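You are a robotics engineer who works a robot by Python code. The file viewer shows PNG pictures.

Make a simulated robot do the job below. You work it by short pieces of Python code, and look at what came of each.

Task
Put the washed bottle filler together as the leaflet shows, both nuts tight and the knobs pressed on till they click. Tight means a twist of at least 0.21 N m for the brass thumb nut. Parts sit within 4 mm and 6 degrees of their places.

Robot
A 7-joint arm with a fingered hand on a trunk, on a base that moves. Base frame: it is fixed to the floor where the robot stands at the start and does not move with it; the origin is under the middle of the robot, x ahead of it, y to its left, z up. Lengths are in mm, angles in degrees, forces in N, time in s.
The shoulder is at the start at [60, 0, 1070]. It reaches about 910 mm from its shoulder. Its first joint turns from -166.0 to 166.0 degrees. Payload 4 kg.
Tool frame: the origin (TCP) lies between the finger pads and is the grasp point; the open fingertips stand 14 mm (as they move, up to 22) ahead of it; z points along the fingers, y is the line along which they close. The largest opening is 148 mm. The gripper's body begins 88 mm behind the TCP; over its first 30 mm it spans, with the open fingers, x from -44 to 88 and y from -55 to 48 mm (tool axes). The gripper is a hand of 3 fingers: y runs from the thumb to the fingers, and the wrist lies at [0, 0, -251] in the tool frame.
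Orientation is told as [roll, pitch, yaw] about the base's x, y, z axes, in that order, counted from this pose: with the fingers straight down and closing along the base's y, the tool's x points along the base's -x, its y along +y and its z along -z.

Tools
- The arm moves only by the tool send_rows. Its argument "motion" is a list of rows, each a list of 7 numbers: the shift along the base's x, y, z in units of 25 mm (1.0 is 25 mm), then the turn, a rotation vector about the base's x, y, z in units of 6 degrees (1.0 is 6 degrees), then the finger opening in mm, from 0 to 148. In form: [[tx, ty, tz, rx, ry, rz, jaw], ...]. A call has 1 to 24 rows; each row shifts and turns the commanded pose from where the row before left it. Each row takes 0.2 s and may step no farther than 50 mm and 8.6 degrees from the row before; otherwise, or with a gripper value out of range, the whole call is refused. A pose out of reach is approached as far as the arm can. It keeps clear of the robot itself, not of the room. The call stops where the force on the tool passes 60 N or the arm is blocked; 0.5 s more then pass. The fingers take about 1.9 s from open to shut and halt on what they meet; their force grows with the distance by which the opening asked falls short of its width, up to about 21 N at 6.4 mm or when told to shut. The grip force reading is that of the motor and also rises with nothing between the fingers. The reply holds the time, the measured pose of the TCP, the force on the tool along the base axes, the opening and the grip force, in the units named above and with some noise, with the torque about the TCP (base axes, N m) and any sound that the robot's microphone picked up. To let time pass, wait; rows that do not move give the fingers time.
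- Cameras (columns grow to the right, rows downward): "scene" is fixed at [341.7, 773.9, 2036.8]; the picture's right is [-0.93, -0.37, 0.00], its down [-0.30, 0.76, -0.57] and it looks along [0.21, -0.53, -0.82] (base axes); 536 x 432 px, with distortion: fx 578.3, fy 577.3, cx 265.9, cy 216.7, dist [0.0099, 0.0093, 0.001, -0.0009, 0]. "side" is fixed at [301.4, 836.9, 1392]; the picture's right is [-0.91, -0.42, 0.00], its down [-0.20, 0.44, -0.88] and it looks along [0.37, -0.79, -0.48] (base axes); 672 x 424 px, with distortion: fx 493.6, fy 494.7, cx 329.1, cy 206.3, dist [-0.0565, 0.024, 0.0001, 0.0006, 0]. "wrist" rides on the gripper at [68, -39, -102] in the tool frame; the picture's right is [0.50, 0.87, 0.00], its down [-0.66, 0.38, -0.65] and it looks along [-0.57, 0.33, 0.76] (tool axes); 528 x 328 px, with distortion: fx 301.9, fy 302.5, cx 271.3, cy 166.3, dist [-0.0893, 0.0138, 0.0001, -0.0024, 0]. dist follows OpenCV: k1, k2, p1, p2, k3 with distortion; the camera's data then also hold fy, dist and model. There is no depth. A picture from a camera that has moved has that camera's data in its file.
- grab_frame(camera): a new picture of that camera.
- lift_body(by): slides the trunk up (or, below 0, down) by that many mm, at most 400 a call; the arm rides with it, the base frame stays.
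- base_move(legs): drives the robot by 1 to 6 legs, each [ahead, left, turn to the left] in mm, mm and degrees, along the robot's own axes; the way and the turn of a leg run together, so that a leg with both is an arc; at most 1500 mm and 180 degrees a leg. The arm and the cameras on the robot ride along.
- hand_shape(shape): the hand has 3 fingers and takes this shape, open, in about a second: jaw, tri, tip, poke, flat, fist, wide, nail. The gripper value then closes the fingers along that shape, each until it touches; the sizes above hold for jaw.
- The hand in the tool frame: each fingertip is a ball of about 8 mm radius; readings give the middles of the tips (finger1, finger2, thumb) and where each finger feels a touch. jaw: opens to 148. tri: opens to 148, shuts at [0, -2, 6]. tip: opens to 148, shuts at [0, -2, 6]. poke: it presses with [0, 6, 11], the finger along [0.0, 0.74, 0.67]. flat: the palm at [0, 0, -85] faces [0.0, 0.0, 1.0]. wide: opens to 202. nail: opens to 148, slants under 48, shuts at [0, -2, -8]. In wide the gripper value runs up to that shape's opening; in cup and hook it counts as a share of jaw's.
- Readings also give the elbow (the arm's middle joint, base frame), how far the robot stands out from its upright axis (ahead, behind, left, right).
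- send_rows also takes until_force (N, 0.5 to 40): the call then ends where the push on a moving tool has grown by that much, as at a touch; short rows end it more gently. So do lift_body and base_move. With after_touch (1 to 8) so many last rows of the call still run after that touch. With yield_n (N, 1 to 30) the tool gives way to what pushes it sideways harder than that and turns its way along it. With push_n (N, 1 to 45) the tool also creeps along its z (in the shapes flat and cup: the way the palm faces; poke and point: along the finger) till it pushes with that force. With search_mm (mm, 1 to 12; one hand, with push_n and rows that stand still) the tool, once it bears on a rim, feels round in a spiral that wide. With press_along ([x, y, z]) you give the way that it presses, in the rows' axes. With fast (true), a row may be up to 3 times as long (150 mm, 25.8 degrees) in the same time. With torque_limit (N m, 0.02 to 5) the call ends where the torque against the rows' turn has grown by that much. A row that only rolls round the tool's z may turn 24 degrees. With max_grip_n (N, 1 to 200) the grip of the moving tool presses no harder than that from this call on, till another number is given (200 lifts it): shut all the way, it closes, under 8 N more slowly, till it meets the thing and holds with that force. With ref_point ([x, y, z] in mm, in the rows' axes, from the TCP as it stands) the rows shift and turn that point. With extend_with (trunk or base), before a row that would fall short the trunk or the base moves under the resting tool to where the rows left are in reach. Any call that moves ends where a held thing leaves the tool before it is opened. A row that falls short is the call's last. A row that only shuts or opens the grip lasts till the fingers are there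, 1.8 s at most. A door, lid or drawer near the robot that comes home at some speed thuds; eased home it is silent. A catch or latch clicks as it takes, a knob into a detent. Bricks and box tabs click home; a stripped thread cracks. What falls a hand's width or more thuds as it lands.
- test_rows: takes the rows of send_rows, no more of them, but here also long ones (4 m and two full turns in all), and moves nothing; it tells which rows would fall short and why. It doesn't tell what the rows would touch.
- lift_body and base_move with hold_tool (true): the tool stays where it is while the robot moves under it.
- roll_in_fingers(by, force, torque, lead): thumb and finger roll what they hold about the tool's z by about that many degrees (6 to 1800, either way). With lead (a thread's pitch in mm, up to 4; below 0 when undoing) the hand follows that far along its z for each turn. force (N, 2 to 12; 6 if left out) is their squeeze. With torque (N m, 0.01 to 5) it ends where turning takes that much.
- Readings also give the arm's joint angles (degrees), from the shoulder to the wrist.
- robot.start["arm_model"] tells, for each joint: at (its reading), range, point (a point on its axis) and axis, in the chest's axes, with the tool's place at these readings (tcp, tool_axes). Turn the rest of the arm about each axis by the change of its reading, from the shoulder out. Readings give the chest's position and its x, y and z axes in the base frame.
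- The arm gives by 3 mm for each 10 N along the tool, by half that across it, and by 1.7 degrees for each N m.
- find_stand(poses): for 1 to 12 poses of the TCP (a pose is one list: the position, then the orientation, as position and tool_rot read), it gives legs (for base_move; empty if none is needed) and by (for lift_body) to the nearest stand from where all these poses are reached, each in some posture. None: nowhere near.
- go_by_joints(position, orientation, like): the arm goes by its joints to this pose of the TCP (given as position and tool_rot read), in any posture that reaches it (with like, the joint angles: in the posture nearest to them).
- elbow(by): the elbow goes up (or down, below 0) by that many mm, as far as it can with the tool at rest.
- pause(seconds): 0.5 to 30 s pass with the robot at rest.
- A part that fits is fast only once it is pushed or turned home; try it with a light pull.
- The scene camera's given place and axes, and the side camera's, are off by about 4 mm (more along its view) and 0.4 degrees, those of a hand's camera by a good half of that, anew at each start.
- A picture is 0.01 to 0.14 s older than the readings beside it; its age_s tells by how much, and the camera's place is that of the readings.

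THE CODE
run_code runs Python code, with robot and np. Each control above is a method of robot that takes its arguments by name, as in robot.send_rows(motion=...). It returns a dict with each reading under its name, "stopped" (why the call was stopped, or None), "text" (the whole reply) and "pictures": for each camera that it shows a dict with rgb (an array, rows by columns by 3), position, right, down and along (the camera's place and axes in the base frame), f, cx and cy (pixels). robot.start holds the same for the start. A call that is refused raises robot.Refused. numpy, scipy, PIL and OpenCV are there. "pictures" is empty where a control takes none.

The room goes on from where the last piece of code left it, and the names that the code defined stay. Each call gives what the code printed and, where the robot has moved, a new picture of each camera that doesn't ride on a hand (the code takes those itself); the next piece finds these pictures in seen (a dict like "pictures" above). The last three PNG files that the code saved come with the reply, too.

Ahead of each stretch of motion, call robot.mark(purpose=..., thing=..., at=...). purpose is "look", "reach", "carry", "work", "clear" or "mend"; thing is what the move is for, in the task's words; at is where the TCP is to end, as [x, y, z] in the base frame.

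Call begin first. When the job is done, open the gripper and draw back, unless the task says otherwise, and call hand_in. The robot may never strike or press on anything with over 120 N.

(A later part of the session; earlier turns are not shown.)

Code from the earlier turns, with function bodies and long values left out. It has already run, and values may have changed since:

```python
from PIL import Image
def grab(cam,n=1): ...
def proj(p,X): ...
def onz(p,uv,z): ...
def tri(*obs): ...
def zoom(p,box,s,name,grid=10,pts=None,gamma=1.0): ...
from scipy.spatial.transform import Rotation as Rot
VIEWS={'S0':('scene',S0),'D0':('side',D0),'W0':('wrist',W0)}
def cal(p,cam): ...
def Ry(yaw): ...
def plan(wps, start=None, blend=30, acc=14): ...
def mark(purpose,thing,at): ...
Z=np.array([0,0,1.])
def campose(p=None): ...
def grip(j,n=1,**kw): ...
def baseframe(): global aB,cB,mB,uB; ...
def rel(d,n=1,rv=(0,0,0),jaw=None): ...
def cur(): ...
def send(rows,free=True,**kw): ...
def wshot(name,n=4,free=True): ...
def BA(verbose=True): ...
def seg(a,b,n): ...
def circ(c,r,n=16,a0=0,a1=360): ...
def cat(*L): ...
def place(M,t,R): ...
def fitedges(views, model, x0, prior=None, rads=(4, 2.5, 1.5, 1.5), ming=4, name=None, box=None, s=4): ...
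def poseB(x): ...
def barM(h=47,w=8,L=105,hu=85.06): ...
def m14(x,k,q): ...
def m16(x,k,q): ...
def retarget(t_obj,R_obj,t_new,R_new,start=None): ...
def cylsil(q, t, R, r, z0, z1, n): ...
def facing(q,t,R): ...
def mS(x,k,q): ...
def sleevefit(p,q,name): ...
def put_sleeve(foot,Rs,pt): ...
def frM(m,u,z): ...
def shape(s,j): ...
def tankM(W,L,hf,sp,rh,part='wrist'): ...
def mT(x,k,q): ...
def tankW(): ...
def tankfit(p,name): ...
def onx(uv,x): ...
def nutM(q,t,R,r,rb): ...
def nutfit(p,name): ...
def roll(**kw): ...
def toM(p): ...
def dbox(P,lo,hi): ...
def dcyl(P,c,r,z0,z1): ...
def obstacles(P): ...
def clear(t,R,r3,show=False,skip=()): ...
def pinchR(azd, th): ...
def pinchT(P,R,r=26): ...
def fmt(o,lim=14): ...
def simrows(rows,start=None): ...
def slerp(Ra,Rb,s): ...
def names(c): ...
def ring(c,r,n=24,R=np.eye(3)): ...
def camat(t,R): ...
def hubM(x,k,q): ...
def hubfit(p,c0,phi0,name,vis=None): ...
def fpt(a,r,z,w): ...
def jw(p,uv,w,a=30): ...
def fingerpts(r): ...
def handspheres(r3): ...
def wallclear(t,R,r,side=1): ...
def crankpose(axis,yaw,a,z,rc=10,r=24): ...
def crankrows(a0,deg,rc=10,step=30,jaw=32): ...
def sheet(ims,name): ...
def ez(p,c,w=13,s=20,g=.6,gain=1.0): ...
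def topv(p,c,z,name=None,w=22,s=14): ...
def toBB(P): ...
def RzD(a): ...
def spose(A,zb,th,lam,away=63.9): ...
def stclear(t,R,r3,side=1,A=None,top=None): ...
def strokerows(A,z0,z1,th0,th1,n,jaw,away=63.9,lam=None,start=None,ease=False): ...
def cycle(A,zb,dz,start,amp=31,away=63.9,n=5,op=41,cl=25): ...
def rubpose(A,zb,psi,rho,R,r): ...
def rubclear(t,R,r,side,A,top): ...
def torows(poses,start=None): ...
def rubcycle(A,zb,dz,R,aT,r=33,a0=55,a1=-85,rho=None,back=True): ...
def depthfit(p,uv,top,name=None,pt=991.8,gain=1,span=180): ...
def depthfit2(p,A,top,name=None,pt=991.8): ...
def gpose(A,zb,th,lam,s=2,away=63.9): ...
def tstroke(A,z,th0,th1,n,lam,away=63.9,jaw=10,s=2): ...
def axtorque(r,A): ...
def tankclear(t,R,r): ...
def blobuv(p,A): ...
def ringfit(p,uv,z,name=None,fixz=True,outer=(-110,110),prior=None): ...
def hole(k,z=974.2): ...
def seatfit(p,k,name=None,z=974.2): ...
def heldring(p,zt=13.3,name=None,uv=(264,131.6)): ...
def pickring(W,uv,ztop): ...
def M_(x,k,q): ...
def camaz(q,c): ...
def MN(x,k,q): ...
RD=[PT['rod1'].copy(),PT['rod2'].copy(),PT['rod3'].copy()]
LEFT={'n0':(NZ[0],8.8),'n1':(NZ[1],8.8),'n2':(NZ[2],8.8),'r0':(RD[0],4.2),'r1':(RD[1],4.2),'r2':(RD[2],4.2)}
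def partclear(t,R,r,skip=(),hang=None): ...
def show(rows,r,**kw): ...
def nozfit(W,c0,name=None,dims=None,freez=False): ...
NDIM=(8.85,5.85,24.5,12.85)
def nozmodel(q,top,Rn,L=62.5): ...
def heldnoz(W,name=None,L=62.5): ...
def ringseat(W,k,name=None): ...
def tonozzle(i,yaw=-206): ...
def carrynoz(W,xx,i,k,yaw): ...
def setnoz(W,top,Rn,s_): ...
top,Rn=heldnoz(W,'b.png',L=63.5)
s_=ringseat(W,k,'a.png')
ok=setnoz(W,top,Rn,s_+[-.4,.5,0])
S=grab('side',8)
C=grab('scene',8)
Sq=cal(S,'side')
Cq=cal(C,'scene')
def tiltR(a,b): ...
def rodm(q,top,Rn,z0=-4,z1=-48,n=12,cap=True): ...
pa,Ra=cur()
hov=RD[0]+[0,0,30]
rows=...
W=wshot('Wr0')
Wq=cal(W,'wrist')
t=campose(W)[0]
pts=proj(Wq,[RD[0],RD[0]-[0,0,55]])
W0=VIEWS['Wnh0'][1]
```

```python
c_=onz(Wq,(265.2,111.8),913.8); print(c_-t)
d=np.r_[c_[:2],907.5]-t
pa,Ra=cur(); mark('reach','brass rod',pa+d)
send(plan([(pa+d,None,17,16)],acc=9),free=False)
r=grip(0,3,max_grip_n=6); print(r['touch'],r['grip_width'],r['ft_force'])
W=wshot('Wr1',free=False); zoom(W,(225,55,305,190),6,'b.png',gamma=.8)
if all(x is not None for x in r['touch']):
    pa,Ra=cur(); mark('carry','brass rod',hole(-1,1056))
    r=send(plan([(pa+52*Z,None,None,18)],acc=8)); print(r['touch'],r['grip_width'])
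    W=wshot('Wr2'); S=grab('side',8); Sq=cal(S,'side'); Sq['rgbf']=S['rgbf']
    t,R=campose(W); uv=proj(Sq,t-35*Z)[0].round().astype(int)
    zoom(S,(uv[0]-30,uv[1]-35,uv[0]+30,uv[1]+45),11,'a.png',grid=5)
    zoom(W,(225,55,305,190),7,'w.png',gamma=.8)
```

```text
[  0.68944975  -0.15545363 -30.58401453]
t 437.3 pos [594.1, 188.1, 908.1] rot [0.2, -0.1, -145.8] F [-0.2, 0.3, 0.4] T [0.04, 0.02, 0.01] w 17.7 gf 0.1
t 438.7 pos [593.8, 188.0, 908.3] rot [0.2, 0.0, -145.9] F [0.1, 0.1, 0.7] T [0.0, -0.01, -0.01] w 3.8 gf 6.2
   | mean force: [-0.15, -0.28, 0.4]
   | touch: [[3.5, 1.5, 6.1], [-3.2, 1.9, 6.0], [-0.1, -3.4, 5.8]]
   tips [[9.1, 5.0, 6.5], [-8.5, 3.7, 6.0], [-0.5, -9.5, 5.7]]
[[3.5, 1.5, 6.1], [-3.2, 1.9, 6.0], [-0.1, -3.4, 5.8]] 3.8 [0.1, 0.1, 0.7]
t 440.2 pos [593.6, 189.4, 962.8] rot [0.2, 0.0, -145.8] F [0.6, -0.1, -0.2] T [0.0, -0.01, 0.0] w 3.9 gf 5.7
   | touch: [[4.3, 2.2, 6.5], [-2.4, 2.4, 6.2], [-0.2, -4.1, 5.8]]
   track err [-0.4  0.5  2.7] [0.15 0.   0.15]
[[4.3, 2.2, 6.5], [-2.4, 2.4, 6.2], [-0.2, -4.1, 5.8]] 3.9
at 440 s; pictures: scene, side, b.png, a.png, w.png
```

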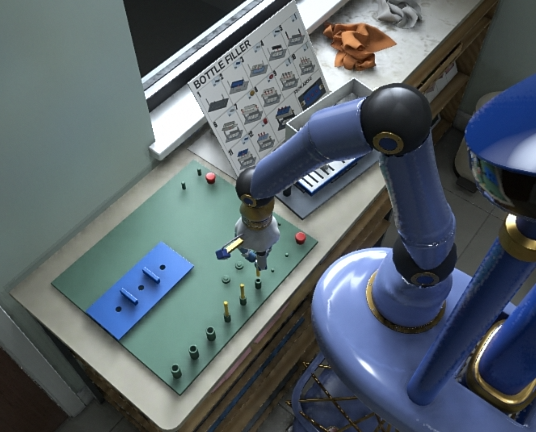

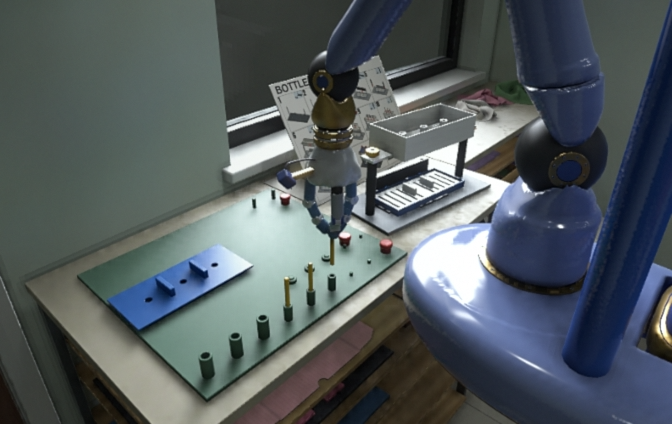

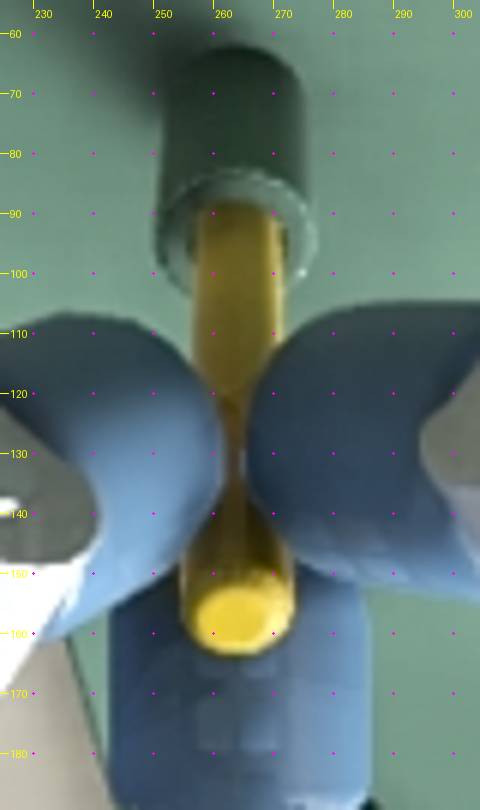

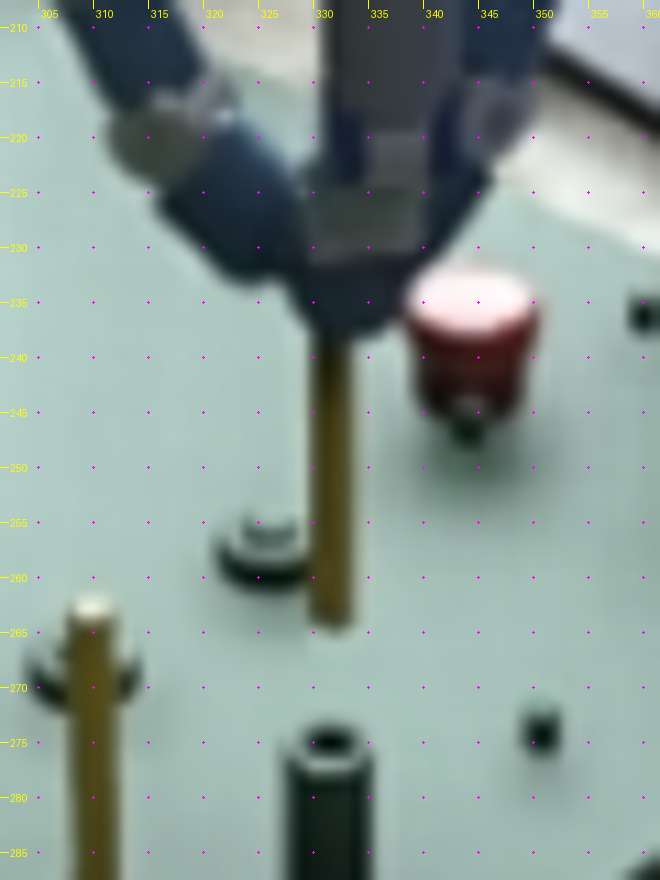

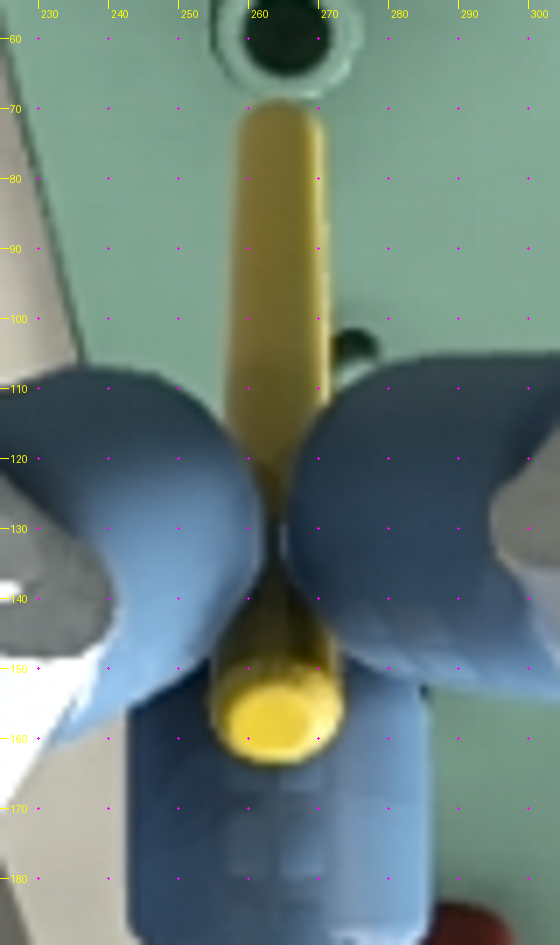

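```python
Wq=cal(W,'wrist'); Wq['rgbf']=W['rgbf']
hold_,e0=tri((Sq,(331.4,275.0)),(Wq,(265.5,59.2))); tip_,e=tri((Sq,(331.6,263.7)),(Wq,(264.6,73.6))); print(hold_,e0,tip_,e,tip_-t)
def rodfull(q,top,Rn,L):
    c=Rn.T@(q['position']-top); a=np.degrees(np.arctan2(c[1],c[0]))
    return place(cat(cylsil(q,top,Rn,4.0,-30,-L+4,14),circ((0,0,0),3.1,7,a+120,a+240),circ((0,0,-1),4.0,4,a+70,a+115),circ((0,0,-1),4.0,4,a-115,a-70),circ((0,0,-L+1),4.0,9,a-55,a+55)),top,Rn)
def heldrod(W,name=None,L=85.0,ztop=6.0):
    t,R=campose(W); q=cal(W,'wrist'); q['rgbf']=W['rgbf']
    c0=onz(q,(263.9,157.5),t[2]+ztop)
    x=fitedges([q],lambda x,k,q: rodfull(q,x[:3],tiltR(x[3],x[4]),L),[*c0,0,0],prior=[2,2,.6,2,2],rads=(3,2,1.5,1.2),name=name)
    Rn=tiltR(x[3],x[4]); print('top',(x[:3]-t).round(1),'tip',(x[:3]-L*Rn[:,2]-t).round(1)); return x[:3],Rn
top,Rn=heldrod(W,'a.png')
del LEFT['r0']
pa,Ra=cur(); hv=hole(-1,1105)
rows=plan([(pa+[0,-8,40],None,None,35),(np.array([598,-40,1122.]),None,None,47),(hole(-1,1125)+20*uB,None,None,42),(hv,None,None,22)],acc=11)
show(rows,11,hang=(80,4))
```

```text
[594.37877508 188.09677193 858.40624824] [array([-0.07,  0.03]), array([-0.07,  0.18])] [594.01001312 188.40667872 883.28002473] [array([-0.11,  0.06]), array([-0.12,  0.34])] [ -0.07719896  -0.06566621 -77.93060297]
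fit [594.08 187.64 966.94   0.07   0.25] sd [0.25 0.48 0.6  0.2  0.13] n 51 med 0.21 out 1
top [-0.  -0.8  5.7] tip [ -0.4  -0.7 -79.3]
[594. 186. 971.] -146.0 0 ('r1', 48.1)
[594. 180. 993.] -146.0 0 ('r1', 54.3)
[ 595.  155. 1014.] -146.0 0 ('r1', 82.2)
[ 595.  116. 1036.] -146.0 0 ('r1', 125.1)
[ 596.   75. 1058.] -146.0 0 ('post', 132.6)
[ 597.   34. 1081.] -146.0 0 ('post', 100.4)
[ 597.   -7. 1104.] -146.0 0 ('post', 69.1)
[ 595.  -48. 1120.] -146.0 0 ('post', 55.0)
[ 585.  -89. 1123.] -146.0 0 ('tank', 27.9)
[ 574. -129. 1123.] -146.0 0 ('tank', 20.1)
[ 563. -170. 1124.] -146.0 0 ('tank', 20.6)
[ 552. -210. 1124.] -146.0 0 ('tank', 21.2)
[ 542. -248. 1125.] -146.0 0 ('tank', 21.6)
[ 535. -275. 1123.] -146.0 0 ('tank', 19.9)
[ 528. -289. 1112.] -146.0 0 ('tank', 8.5)
[ 526. -295. 1105.] -146.0 0 ('tank', 2.0)
16 every row is in reach
fingertips at the last pose, as now bent (base frame): [[536.0, -293.0, 1099.0], [521.0, -302.0, 1099.0], [520.0, -286.0, 1099.0]]
at 440 s; pictures: scene, side, a.png
```

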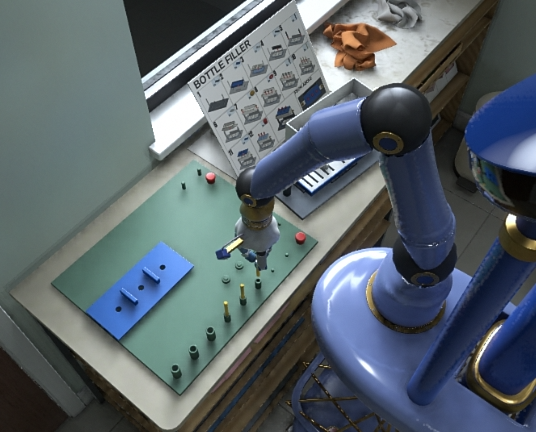

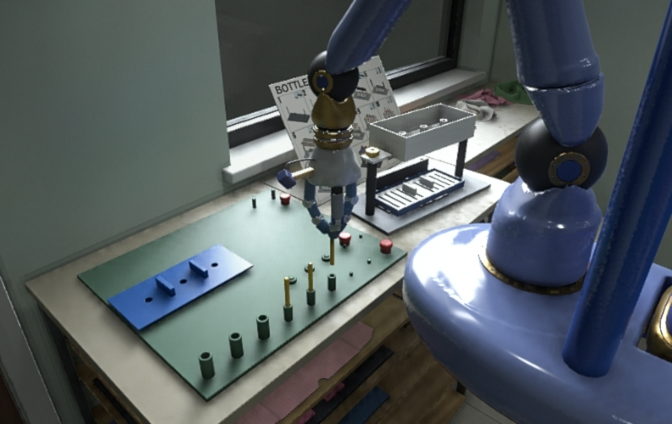

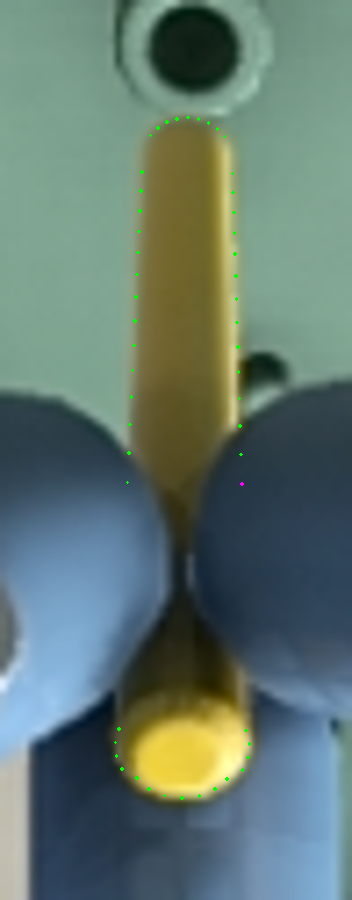

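```python
rows=plan([(pa+[0,-8,40],None,None,35),(np.array([598,-40,1122.]),None,None,47),(hole(-1,1124)+20*uB,None,None,42),(hole(-1,1108),None,None,22)],acc=11)
r=send(rows); print(r['touch'],r['grip_width'])
def borefit(W,k,name=None,z=1005.6):
    q=cal(W,'wrist'); q['rgbf']=W['rgbf']; c0=hole(k,z); a=camaz(q,c0)
    def M(x,k,q):
        c=np.r_[x[:2],z]
        return cat(circ(c-1.4*Z,4.5,16),circ(c-.4*Z,8.85,6,a+60,a+130),circ(c-.4*Z,8.85,6,a-130,a-60),circ(c-25*Z,12.85,12,a-80,a+80))
    x=fitedges([q],M,c0[:2],prior=[3,3],rads=(3,2,1.5,1.2),name=name); return np.r_[x,z]
W=wshot('Wr3'); top,Rn=heldrod(W,'b.png'); s_=borefit(W,-1,'a.png'); tip=top-85*Rn[:,2]; print(s_,(s_-tip).round(2),campose(W)[0])
Image.fromarray(W['rgb']).resize((1056,656),Image.BICUBIC).save('w.png')
```

```text
t 443.8 pos [526.5, -294.2, 1106.8] rot [0.1, 0.0, -145.8] F [-0.2, -0.1, -0.5] T [-0.01, -0.03, -0.02] w 3.8 gf 6.5
   | touch: [[4.2, 1.4, 6.3], [-3.3, 1.5, 6.0], [-0.4, -4.2, 6.1]]
   track err [ 0.7  0.7 -1. ] [0.04 0.04 0.1 ]
[[4.2, 1.4, 6.3], [-3.3, 1.5, 6.0], [-0.4, -4.2, 6.1]] 3.8
fit [ 526.11 -294.94 1113.15    0.97   -0.36] sd [0.24 0.44 0.56 0.21 0.14] n 51 med 0.3 out 0
top [ 0.1 -0.7  5.9] tip [  0.6   0.7 -79.1]
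fit [ 524.77 -294.61] sd [0.09 0.13] n 40 med 0.41 out 0
[ 524.77019171 -294.60544114 1005.6       ] [ -1.88  -1.11 -22.56] [ 526.05759904 -294.19840635 1107.22284994]
at 444 s; pictures: scene, side, b.png, a.png, w.png
```

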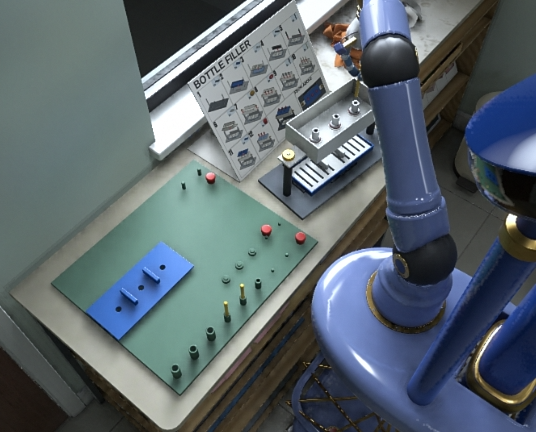

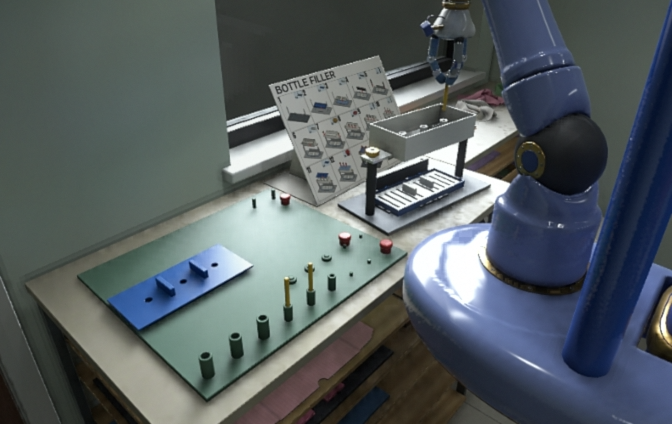

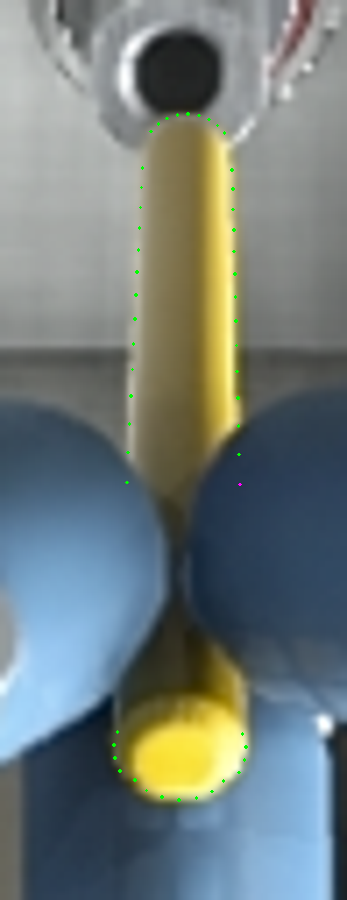

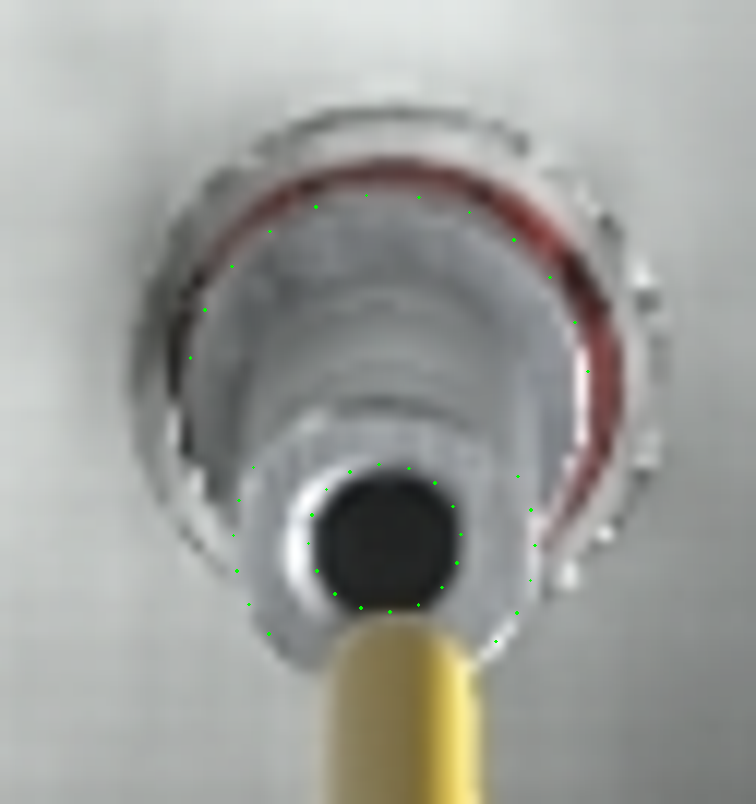

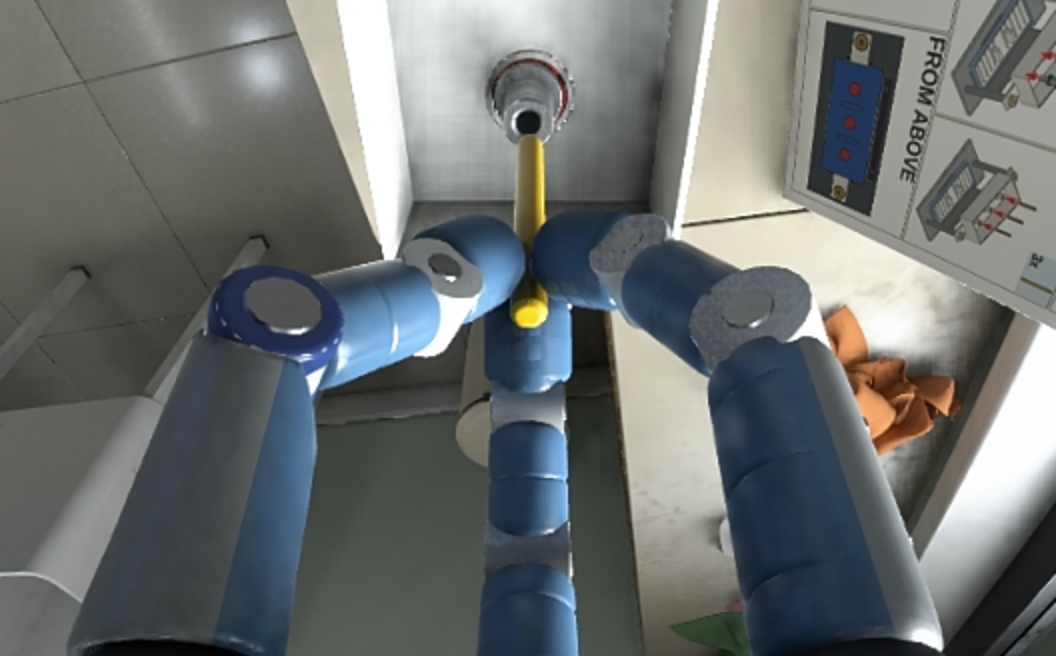

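```python
d=np.array([-1.7,-.8,-18.0]); pa,Ra=cur(); mark('carry','brass rod',pa+d-32*Z)
send(plan([(pa+d,None,None,10)],acc=8),free=False)
r=send(rel([0,0,-9],3)+rel([0,0,-44],11),until_force=2.0); print(r['stopped'],r['touch'])
W=wshot('Wr4',free=False); print(campose(W)[0]); zoom(W,(215,55,315,190),7,'w.png',gamma=.8)
```

```text
t 444.8 pos [524.8, -296.0, 1087.8] rot [0.2, 0.0, -145.9] F [0.0, 0.0, -1.1] T [0.02, 0.02, 0.02] w 3.8 gf 6.0
   | touch: [[4.4, 2.0, 5.5], [-3.5, 1.0, 5.8], [0.1, -4.5, 6.0]]
t 447.3 pos [523.6, -295.5, 1059.7] rot [0.2, 0.0, -145.8] F [0.2, 0.1, 0.8] T [0.04, -0.02, -0.02] w 3.5 gf 6.0
   | touch: [[3.5, 1.6, 5.2], [-3.0, 0.7, 5.8], [0.2, -4.1, 5.4]]
   | stopped in row 10: the force on the tool changed by as much as was asked; the commanded pose now lies on the row's line, as far along as the tool got
stopped in row 10: the force on the tool changed by as much as was asked; the commanded pose now lies on the row's line, as far along as the tool got [[3.5, 1.6, 5.2], [-3.0, 0.7, 5.8], [0.2, -4.1, 5.4]]
[ 523.76635377 -295.83428307 1059.6728889 ]
at 447 s; pictures: scene, side, w.png
```

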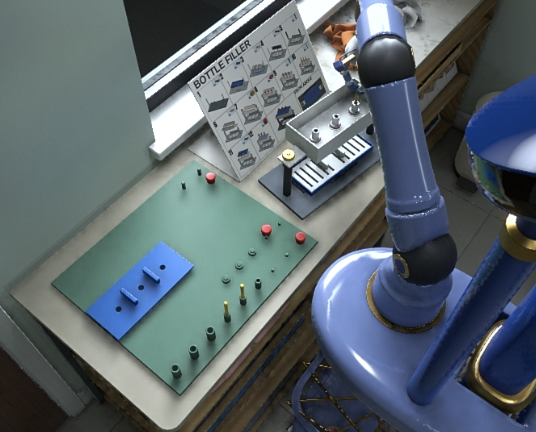

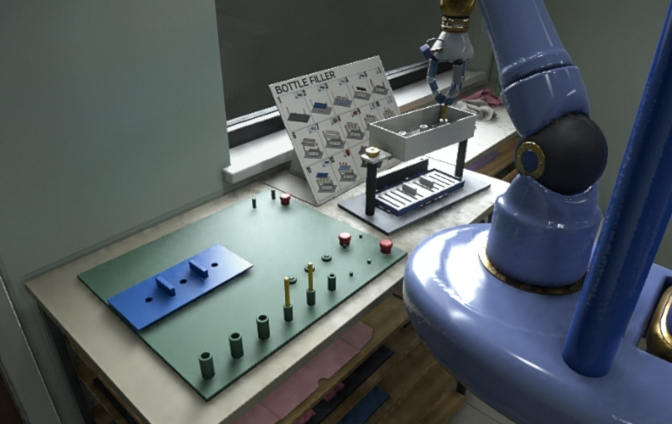

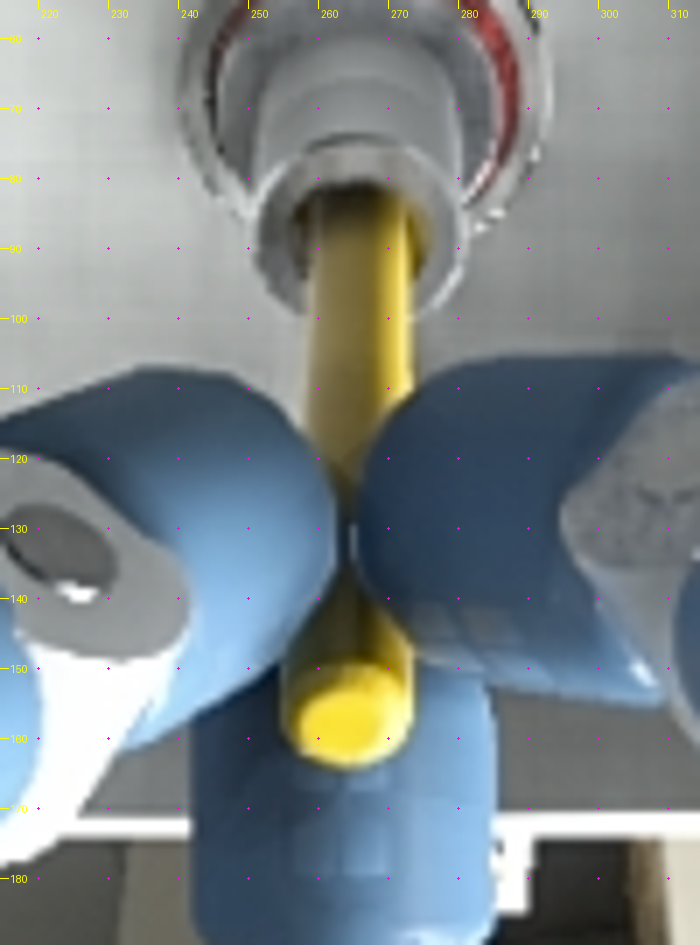

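```python
def torod(i,k):
    pa,Ra=cur(); hov=RD[i]+[0,0,30]
    LEFT['t%d'%k]=(hole(k,1066),6)
    mark('clear','brass rod',np.r_[pa[:2],1098])
    grip(17,2)
    send(plan([(np.r_[pa[:2],1096],None,None,20)],acc=10))
    W=wshot('Wrp%d'%k); zoom(W,(215,35,315,135),7,'b.png',gamma=.8)
    pa,Ra=cur()
    rows=plan([(np.r_[pa[:2],1100]+25*uB,None,None,35),(np.array([596,-90,1085.]),None,18,47),(hov+[-3,-50,55],-146,18,47),(hov+[0,0,22],-146,18,35),(hov,-146,18,22)],acc=12)
    cl=[partclear(p,R,18) for p,R,j in simrows(rows)]; print(min(cl,key=lambda c:c[1]),len(rows)); assert min(c[1] for c in cl)>12
    mark('reach','brass rod',RD[i]-[0,0,6]); send(rows)
    return rodtop(i)
def rodtop(i):
    W=wshot('Wrh%d'%i); q=cal(W,'wrist'); q['rgbf']=W['rgbf']; a=camaz(q,RD[i])
    def M(x,k,q):
        top=np.r_[x[:2],913.8]; Rn=tiltR(x[2],x[3]); return place(cat(cylsil(q,top,Rn,4.0,-6,-48,10),circ((0,0,0),3.1,7,a+130,a+230),circ((0,0,-1),4.0,4,a+70,a+115),circ((0,0,-1),4.0,4,a-115,a-70)),top,Rn)
    x=fitedges([q],M,[*RD[i][:2],0,0],prior=[3,3,1,1],rads=(4,2.5,1.5,1.2),name='a.png'); c=np.r_[x[:2],913.8]; print(c-campose(W)[0]); return W,c
W,c_=torod(1,-1)
```

```text
t 448.7 pos [523.6, -295.7, 1059.5] rot [0.2, 0.0, -145.8] F [0.5, 0.1, 0.0] T [0.0, 0.0, 0.01] w 16.9 gf 0.1
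   | mean force: [-0.25, -0.02, 0.47]
   tips [[13.7, 8.3, 6.0], [-13.7, 7.8, 5.5], [0.3, -17.2, 6.4]]
t 450.1 pos [524.1, -294.9, 1096.7] rot [0.2, 0.0, -145.8] F [0.3, -0.3, 0.5] T [0.0, 0.04, 0.0] w 16.9 gf 0.1
   track err [ 0.1 -0.1  1. ] [0.14 0.   0.06]
('t-1', 16.8) 16
t 453.8 pos [610.5, 240.1, 944.6] rot [0.1, -0.1, -145.9] F [0.3, 0.0, -0.4] T [-0.01, -0.01, -0.01] w 16.9 gf 0.0
   track err [ 1.  -0.1  1.2] [ 0.12 -0.1   0.09]
fit [611.02 239.77 -10.41   5.66] sd [0.11 0.12 2.16 1.19] n 35 med 0.27 out 0
[  0.03217621   0.00262205 -30.9159067 ]
at 454 s; pictures: scene, side, b.png, a.png
```

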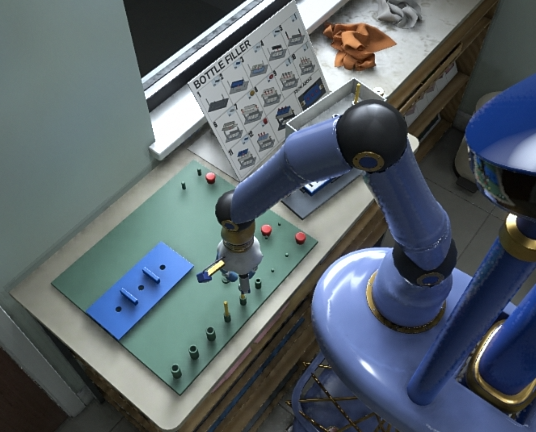

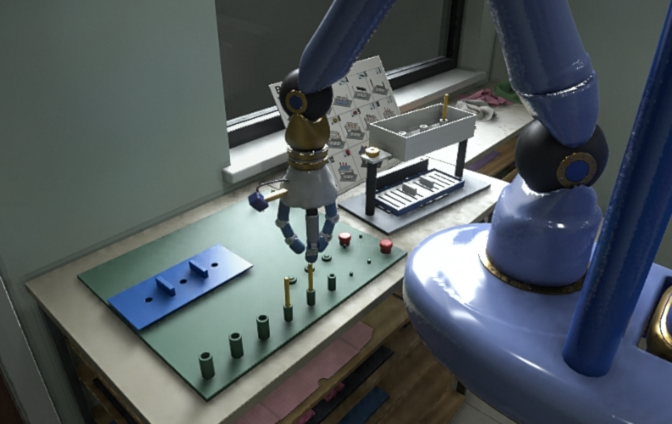

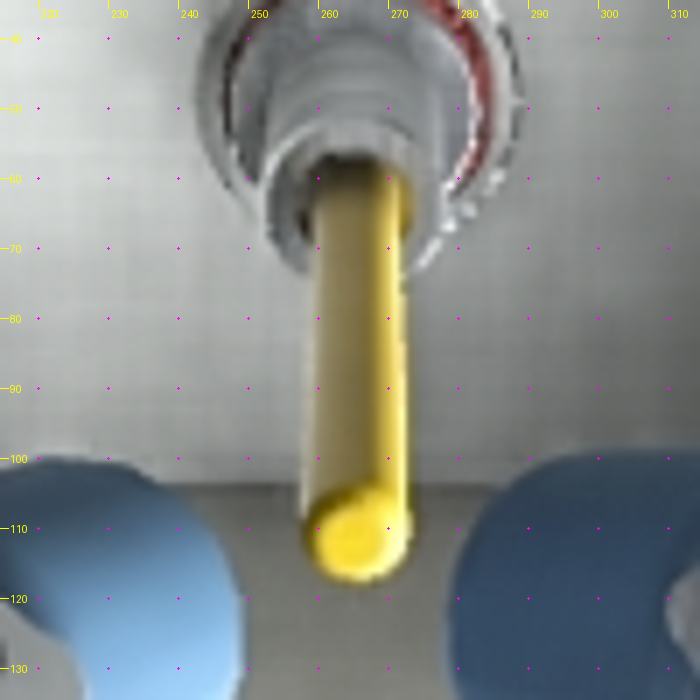

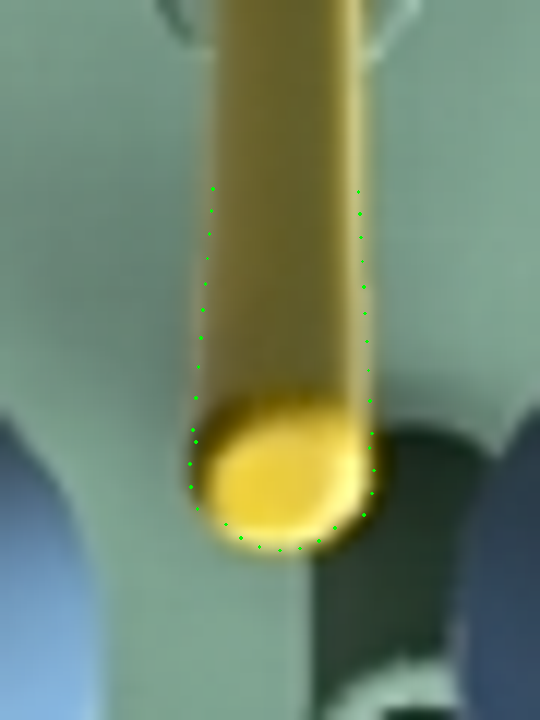

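```python
def carryrod(W,c,i,k):
    d=np.r_[c[:2],907.7]-campose(W)[0]
    pa,Ra=cur(); mark('reach','brass rod',pa+d)
    send(plan([(pa+d,None,None,16)],acc=9),free=False)
    r=grip(0,3,max_grip_n=6); print(r['touch'],r['grip_width'],r['ft_force'])
    assert all(t is not None for t in r['touch'])
    del LEFT['r%d'%i]
    pa,Ra=cur(); mark('carry','brass rod',hole(k,1060))
    rows=plan([(pa+55*Z,None,None,20),(pa+[0,-10,95],None,None,38),(np.array([602,-30,1122.]),None,None,47),(hole(k,1124)+20*uB,None,None,42),(hole(k,1109),None,None,22)],acc=11)
    cl=[partclear(p,R,11,hang=(80,4)) for p,R,j in simrows(rows)][:-2]; print(min(cl,key=lambda c:c[1]),len(rows)); assert min(c[1] for c in cl)>12
    print([ (p-pa).round(1) for p,R,j in simrows(rows)[:4]])
    r=send(rows); print(r['touch'],r['grip_width'])
    W=wshot('Wrc%d'%i); top,Rn=heldrod(W,'b.png'); s_=borefit(W,k,'a.png'); tip=top-85*Rn[:,2]; print(s_,(s_-tip).round(2),campose(W)[0])
    return W,tip,s_
W,tip,s_=carryrod(W,c_,1,0)
```

```text
t 454.9 pos [609.8, 239.3, 906.8] rot [0.1, -0.2, -145.9] F [-0.3, 0.4, -0.2] T [0.02, -0.02, -0.01] w 16.9 gf 0.0
t 456.3 pos [609.9, 239.2, 906.9] rot [0.1, -0.1, -145.9] F [0.3, 0.0, 0.5] T [-0.04, 0.0, 0.0] w 4.9 gf 5.7
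   | mean force: [0.12, 0.12, 0.15]
   | touch: [[5.3, 1.3, 5.5], [-2.1, -0.2, 5.7], [-0.1, -4.5, 6.3]]
   tips [[9.1, 4.8, 6.0], [-8.6, 4.5, 5.7], [0.0, -9.9, 6.0]]
[[5.3, 1.3, 5.5], [-2.1, -0.2, 5.7], [-0.1, -4.5, 6.3]] 4.9 [0.3, 0.0, 0.5]
('tank', 19.9) 18
[array([ 0. ,  0. , 11.2]), array([ 0. ,  0. , 30.2]), array([-0. , -0.7, 49.5]), array([ 0. , -4.2, 71.5])]
t 460.4 pos [554.1, -231.7, 1108.6] rot [0.0, -0.2, -145.9] F [0.7, -0.7, 0.2] T [-0.02, -0.04, 0.0] w 5.4 gf 5.3
   | touch: [[5.5, 1.9, 5.0], [-2.5, 0.5, 5.4], [2.0, -4.5, 4.2]]
   track err [-2.6  0.2 -0.1] [-0.04 -0.09  0.09]
[[5.5, 1.9, 5.0], [-2.5, 0.5, 5.4], [2.0, -4.5, 4.2]] 5.4
fit [ 555.04 -233.43 1114.17   -0.83    1.2 ] sd [0.52 1.05 1.33 0.39 0.2 ] n 51 med 0.45 out 1
top [ 0.8 -1.6  5.2] tip [ -1.   -2.8 -79.8]
fit [ 556.54 -233.37] sd [0.09 0.1 ] n 40 med 0.32 out 0
[ 556.5433477  -233.37431985 1005.6       ] [  3.28   1.28 -23.59] [ 554.25553811 -231.84166612 1108.94374394]
at 460 s; pictures: scene, side, b.png, a.png
```

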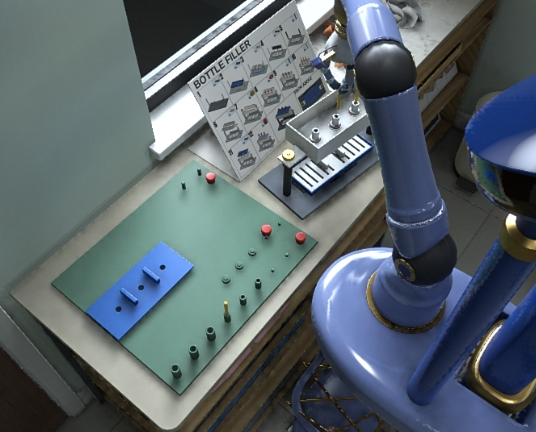

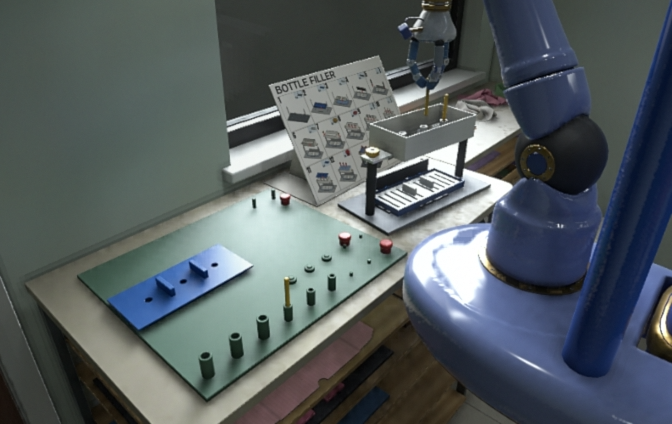

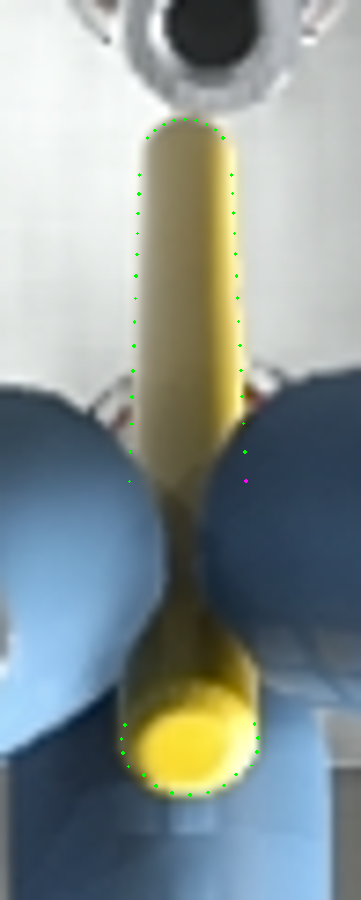

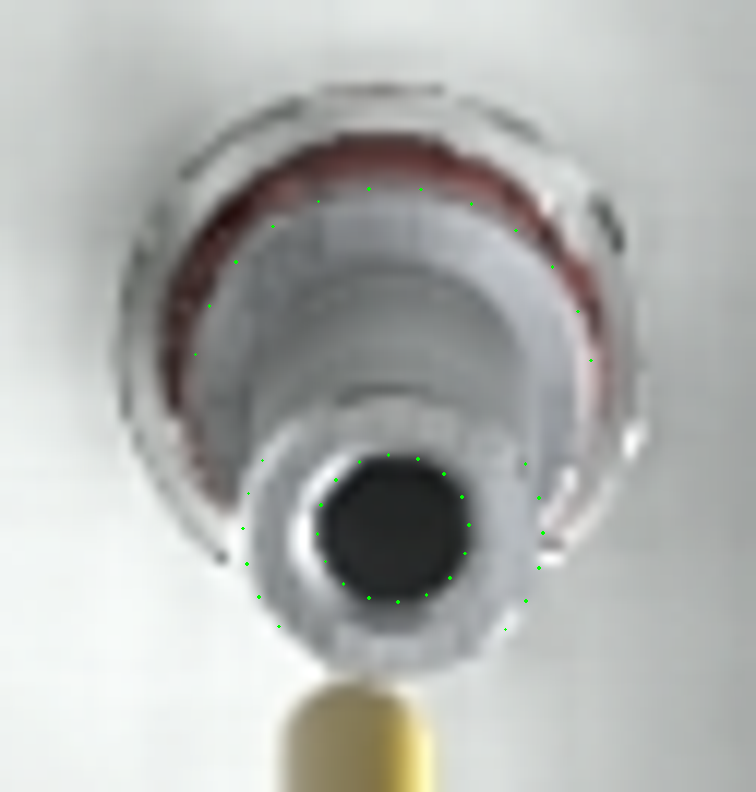

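```python
S=grab('side',10); Sq=cal(S,'side'); Sq['rgbf']=S['rgbf']; Wq=cal(W,'wrist'); Wq['rgbf']=W['rgbf']; t,R=campose(W)
pts=proj(Sq,[tip,s_,hole(1,1005.6),hole(-1,1005.6),hole(-1,1065.7),t-20*Z]); print(pts)
zoom(S,(392,78,456,140),14,'a.png',grid=5,pts=pts,gamma=.8)
zoom(W,(225,35,305,190),6,'w.png',gamma=.8)
```

```text
[[426.06227901 115.75357061]
 [423.55936357 125.62042947]
 [402.35084277 132.58384672]
 [443.26294005 119.54300433]
 [446.08287218  94.65282436]
 [427.77872289  90.05766549]]
at 460 s; pictures: a.png, w.png
```

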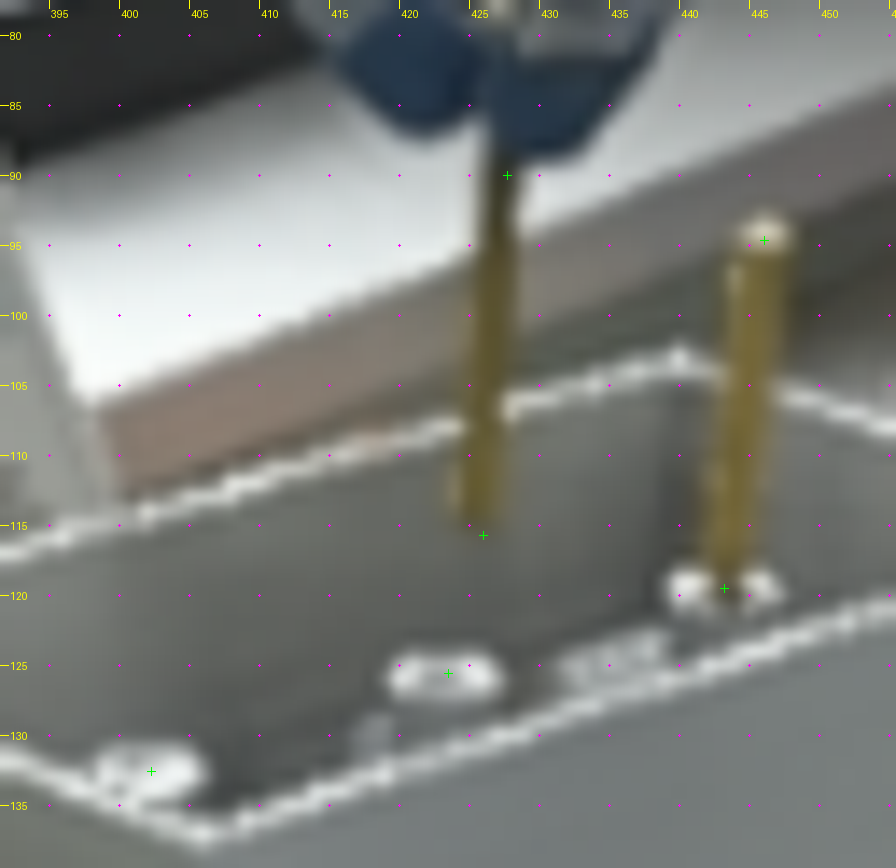

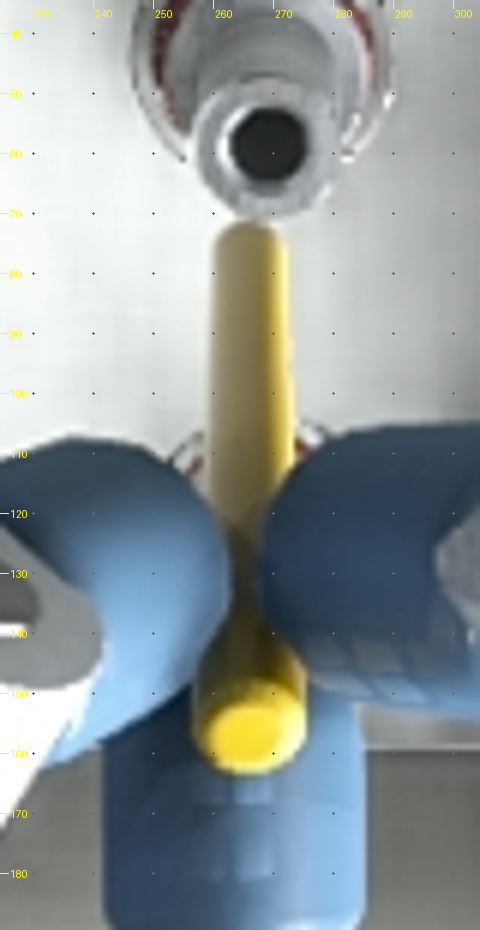

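```python
def heldrod2(W,ztop,name=None,L=85.0):
    t,R=campose(W); q=cal(W,'wrist'); q['rgbf']=W['rgbf']; c0=onz(q,(264.5,157.5),t[2]+ztop)
    x=fitedges([q],lambda x,k,q: rodfull(q,np.r_[x[:2],c0[2]],tiltR(x[2],x[3]),L),[*c0[:2],0,0],prior=[2,2,2,2],rads=(3,2,1.5,1.2),name=name)
    Rn=tiltR(x[2],x[3]); top=np.r_[x[:2],c0[2]]; print('top',(top-t).round(1),'tip',(top-L*Rn[:,2]-t).round(1)); return top,Rn
top,Rn=heldrod2(W,7.0); tip=top-85*Rn[:,2]; d=s_-tip; print(d)
def setrod(d):
    d=d.copy(); d[2]+=4.5; pa,Ra=cur(); mark('carry','brass rod',pa+d-30*Z)
    send(plan([(pa+d,None,None,10)],acc=8),free=False)
    r=send(rel([0,0,-9],3)+rel([0,0,-28],7),until_force=2.0); print(r['stopped'],r['touch'])
    W=wshot('Wtmp',free=False); t=campose(W)[0]; print(t); zoom(W,(215,55,315,190),7,'w.png',gamma=.8); return bool(r['stopped']) and t[2]<1062
ok=setrod(d)
```

```text
fit [ 555.69 -232.13    0.55    0.12] sd [0.09 0.11 0.14 0.11] n 51 med 0.41 out 4
top [ 1.4 -0.3  7. ] tip [  1.2   0.5 -78. ]
[  1.03828606  -2.06714487 -25.34793151]
t 461.4 pos [557.7, -233.6, 1088.3] rot [0.1, -0.2, -145.9] F [0.6, 0.5, -0.9] T [0.0, 0.01, -0.02] w 5.1 gf 4.2
   | touch: [[5.1, 1.4, 5.6], [-2.3, 1.4, 5.2], [1.0, -4.7, 5.9]]
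t 463.8 pos [556.8, -233.2, 1059.2] rot [0.1, -0.2, -145.9] F [-0.3, 0.5, 0.4] T [-0.03, 0.0, 0.02] w 4.1 gf 5.0
   | touch: [[5.8, 2.0, 6.1], [-1.7, 1.6, 6.0], [0.2, -3.8, 6.5]]
   | stopped in row 10: the force on the tool changed by as much as was asked; the commanded pose now lies on the row's line, as far along as the tool got
stopped in row 10: the force on the tool changed by as much as was asked; the commanded pose now lies on the row's line, as far along as the tool got [[5.8, 2.0, 6.1], [-1.7, 1.6, 6.0], [0.2, -3.8, 6.5]]
[ 556.87538996 -233.97622022 1059.52718121]
at 464 s; pictures: scene, side, w.png
```

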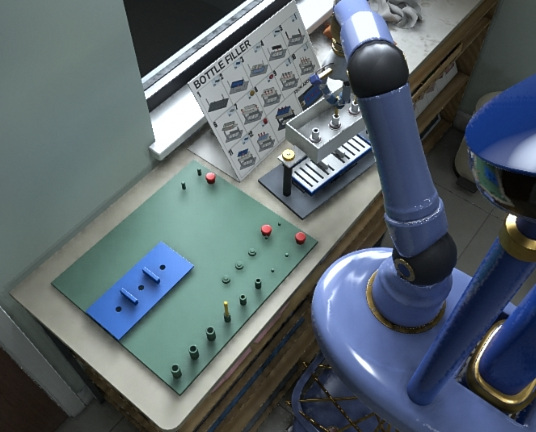

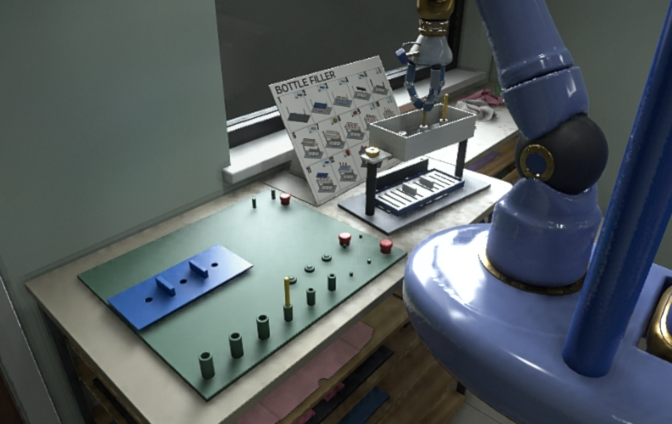

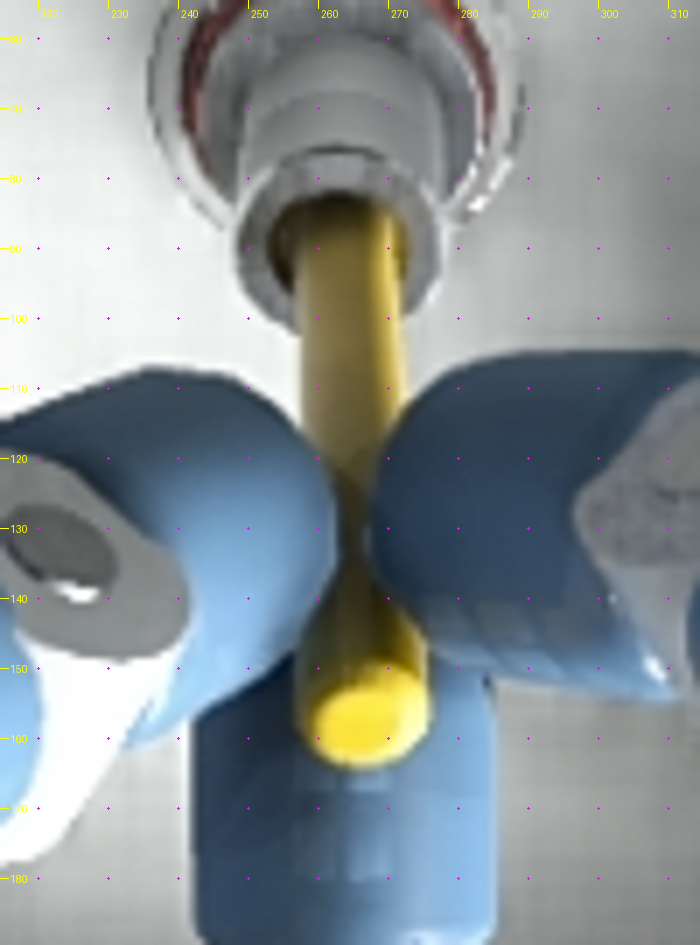

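```python
mark('carry','brass rod',cur()[0]-2.2*mB-.7*uB); send(rel(-2.2*mB-.7*uB,1),free=False)
W,c_=torod(2,0)
```

```text
t 464.4 pos [553.7, -233.8, 1058.6] rot [0.1, -0.2, -145.9] F [0.5, -0.7, -0.5] T [-0.01, -0.02, 0.03] w 4.3 gf 4.5
   | touch: [[4.7, 2.6, 6.8], [-2.0, 1.6, 6.1], [0.9, -3.6, 5.2]]
t 465.8 pos [553.7, -233.9, 1058.4] rot [0.1, -0.2, -145.9] F [0.2, -0.5, 0.1] T [0.02, -0.01, -0.02] w 17.0 gf 0.1
   | mean force: [-0.31, 0.13, 0.3]
   tips [[13.6, 8.2, 6.9], [-14.6, 7.7, 6.3], [-0.3, -16.6, 6.1]]
t 467.0 pos [555.2, -233.0, 1096.0] rot [0.1, -0.2, -145.9] F [0.0, -0.4, -0.4] T [0.02, -0.01, 0.02] w 17.1 gf 0.0
   track err [ 0.5 -0.2 -0.3] [ 0.08 -0.1   0.09]
('t0', 16.7) 16
t 470.6 pos [626.9, 291.8, 943.2] rot [0.0, -0.2, -146.0] F [0.2, 0.6, -0.3] T [-0.01, 0.0, 0.0] w 17.3 gf 0.1
   track err [ 0.4  0.  -0.7] [-0.01 -0.1   0.01]
fit [626.11 291.78 -17.17   9.5 ] sd [0.08 0.12 1.37 0.72] n 35 med 0.22 out 0
[ -0.31271498   0.31672833 -29.40305766]
at 471 s; pictures: scene, side, b.png, a.png
```

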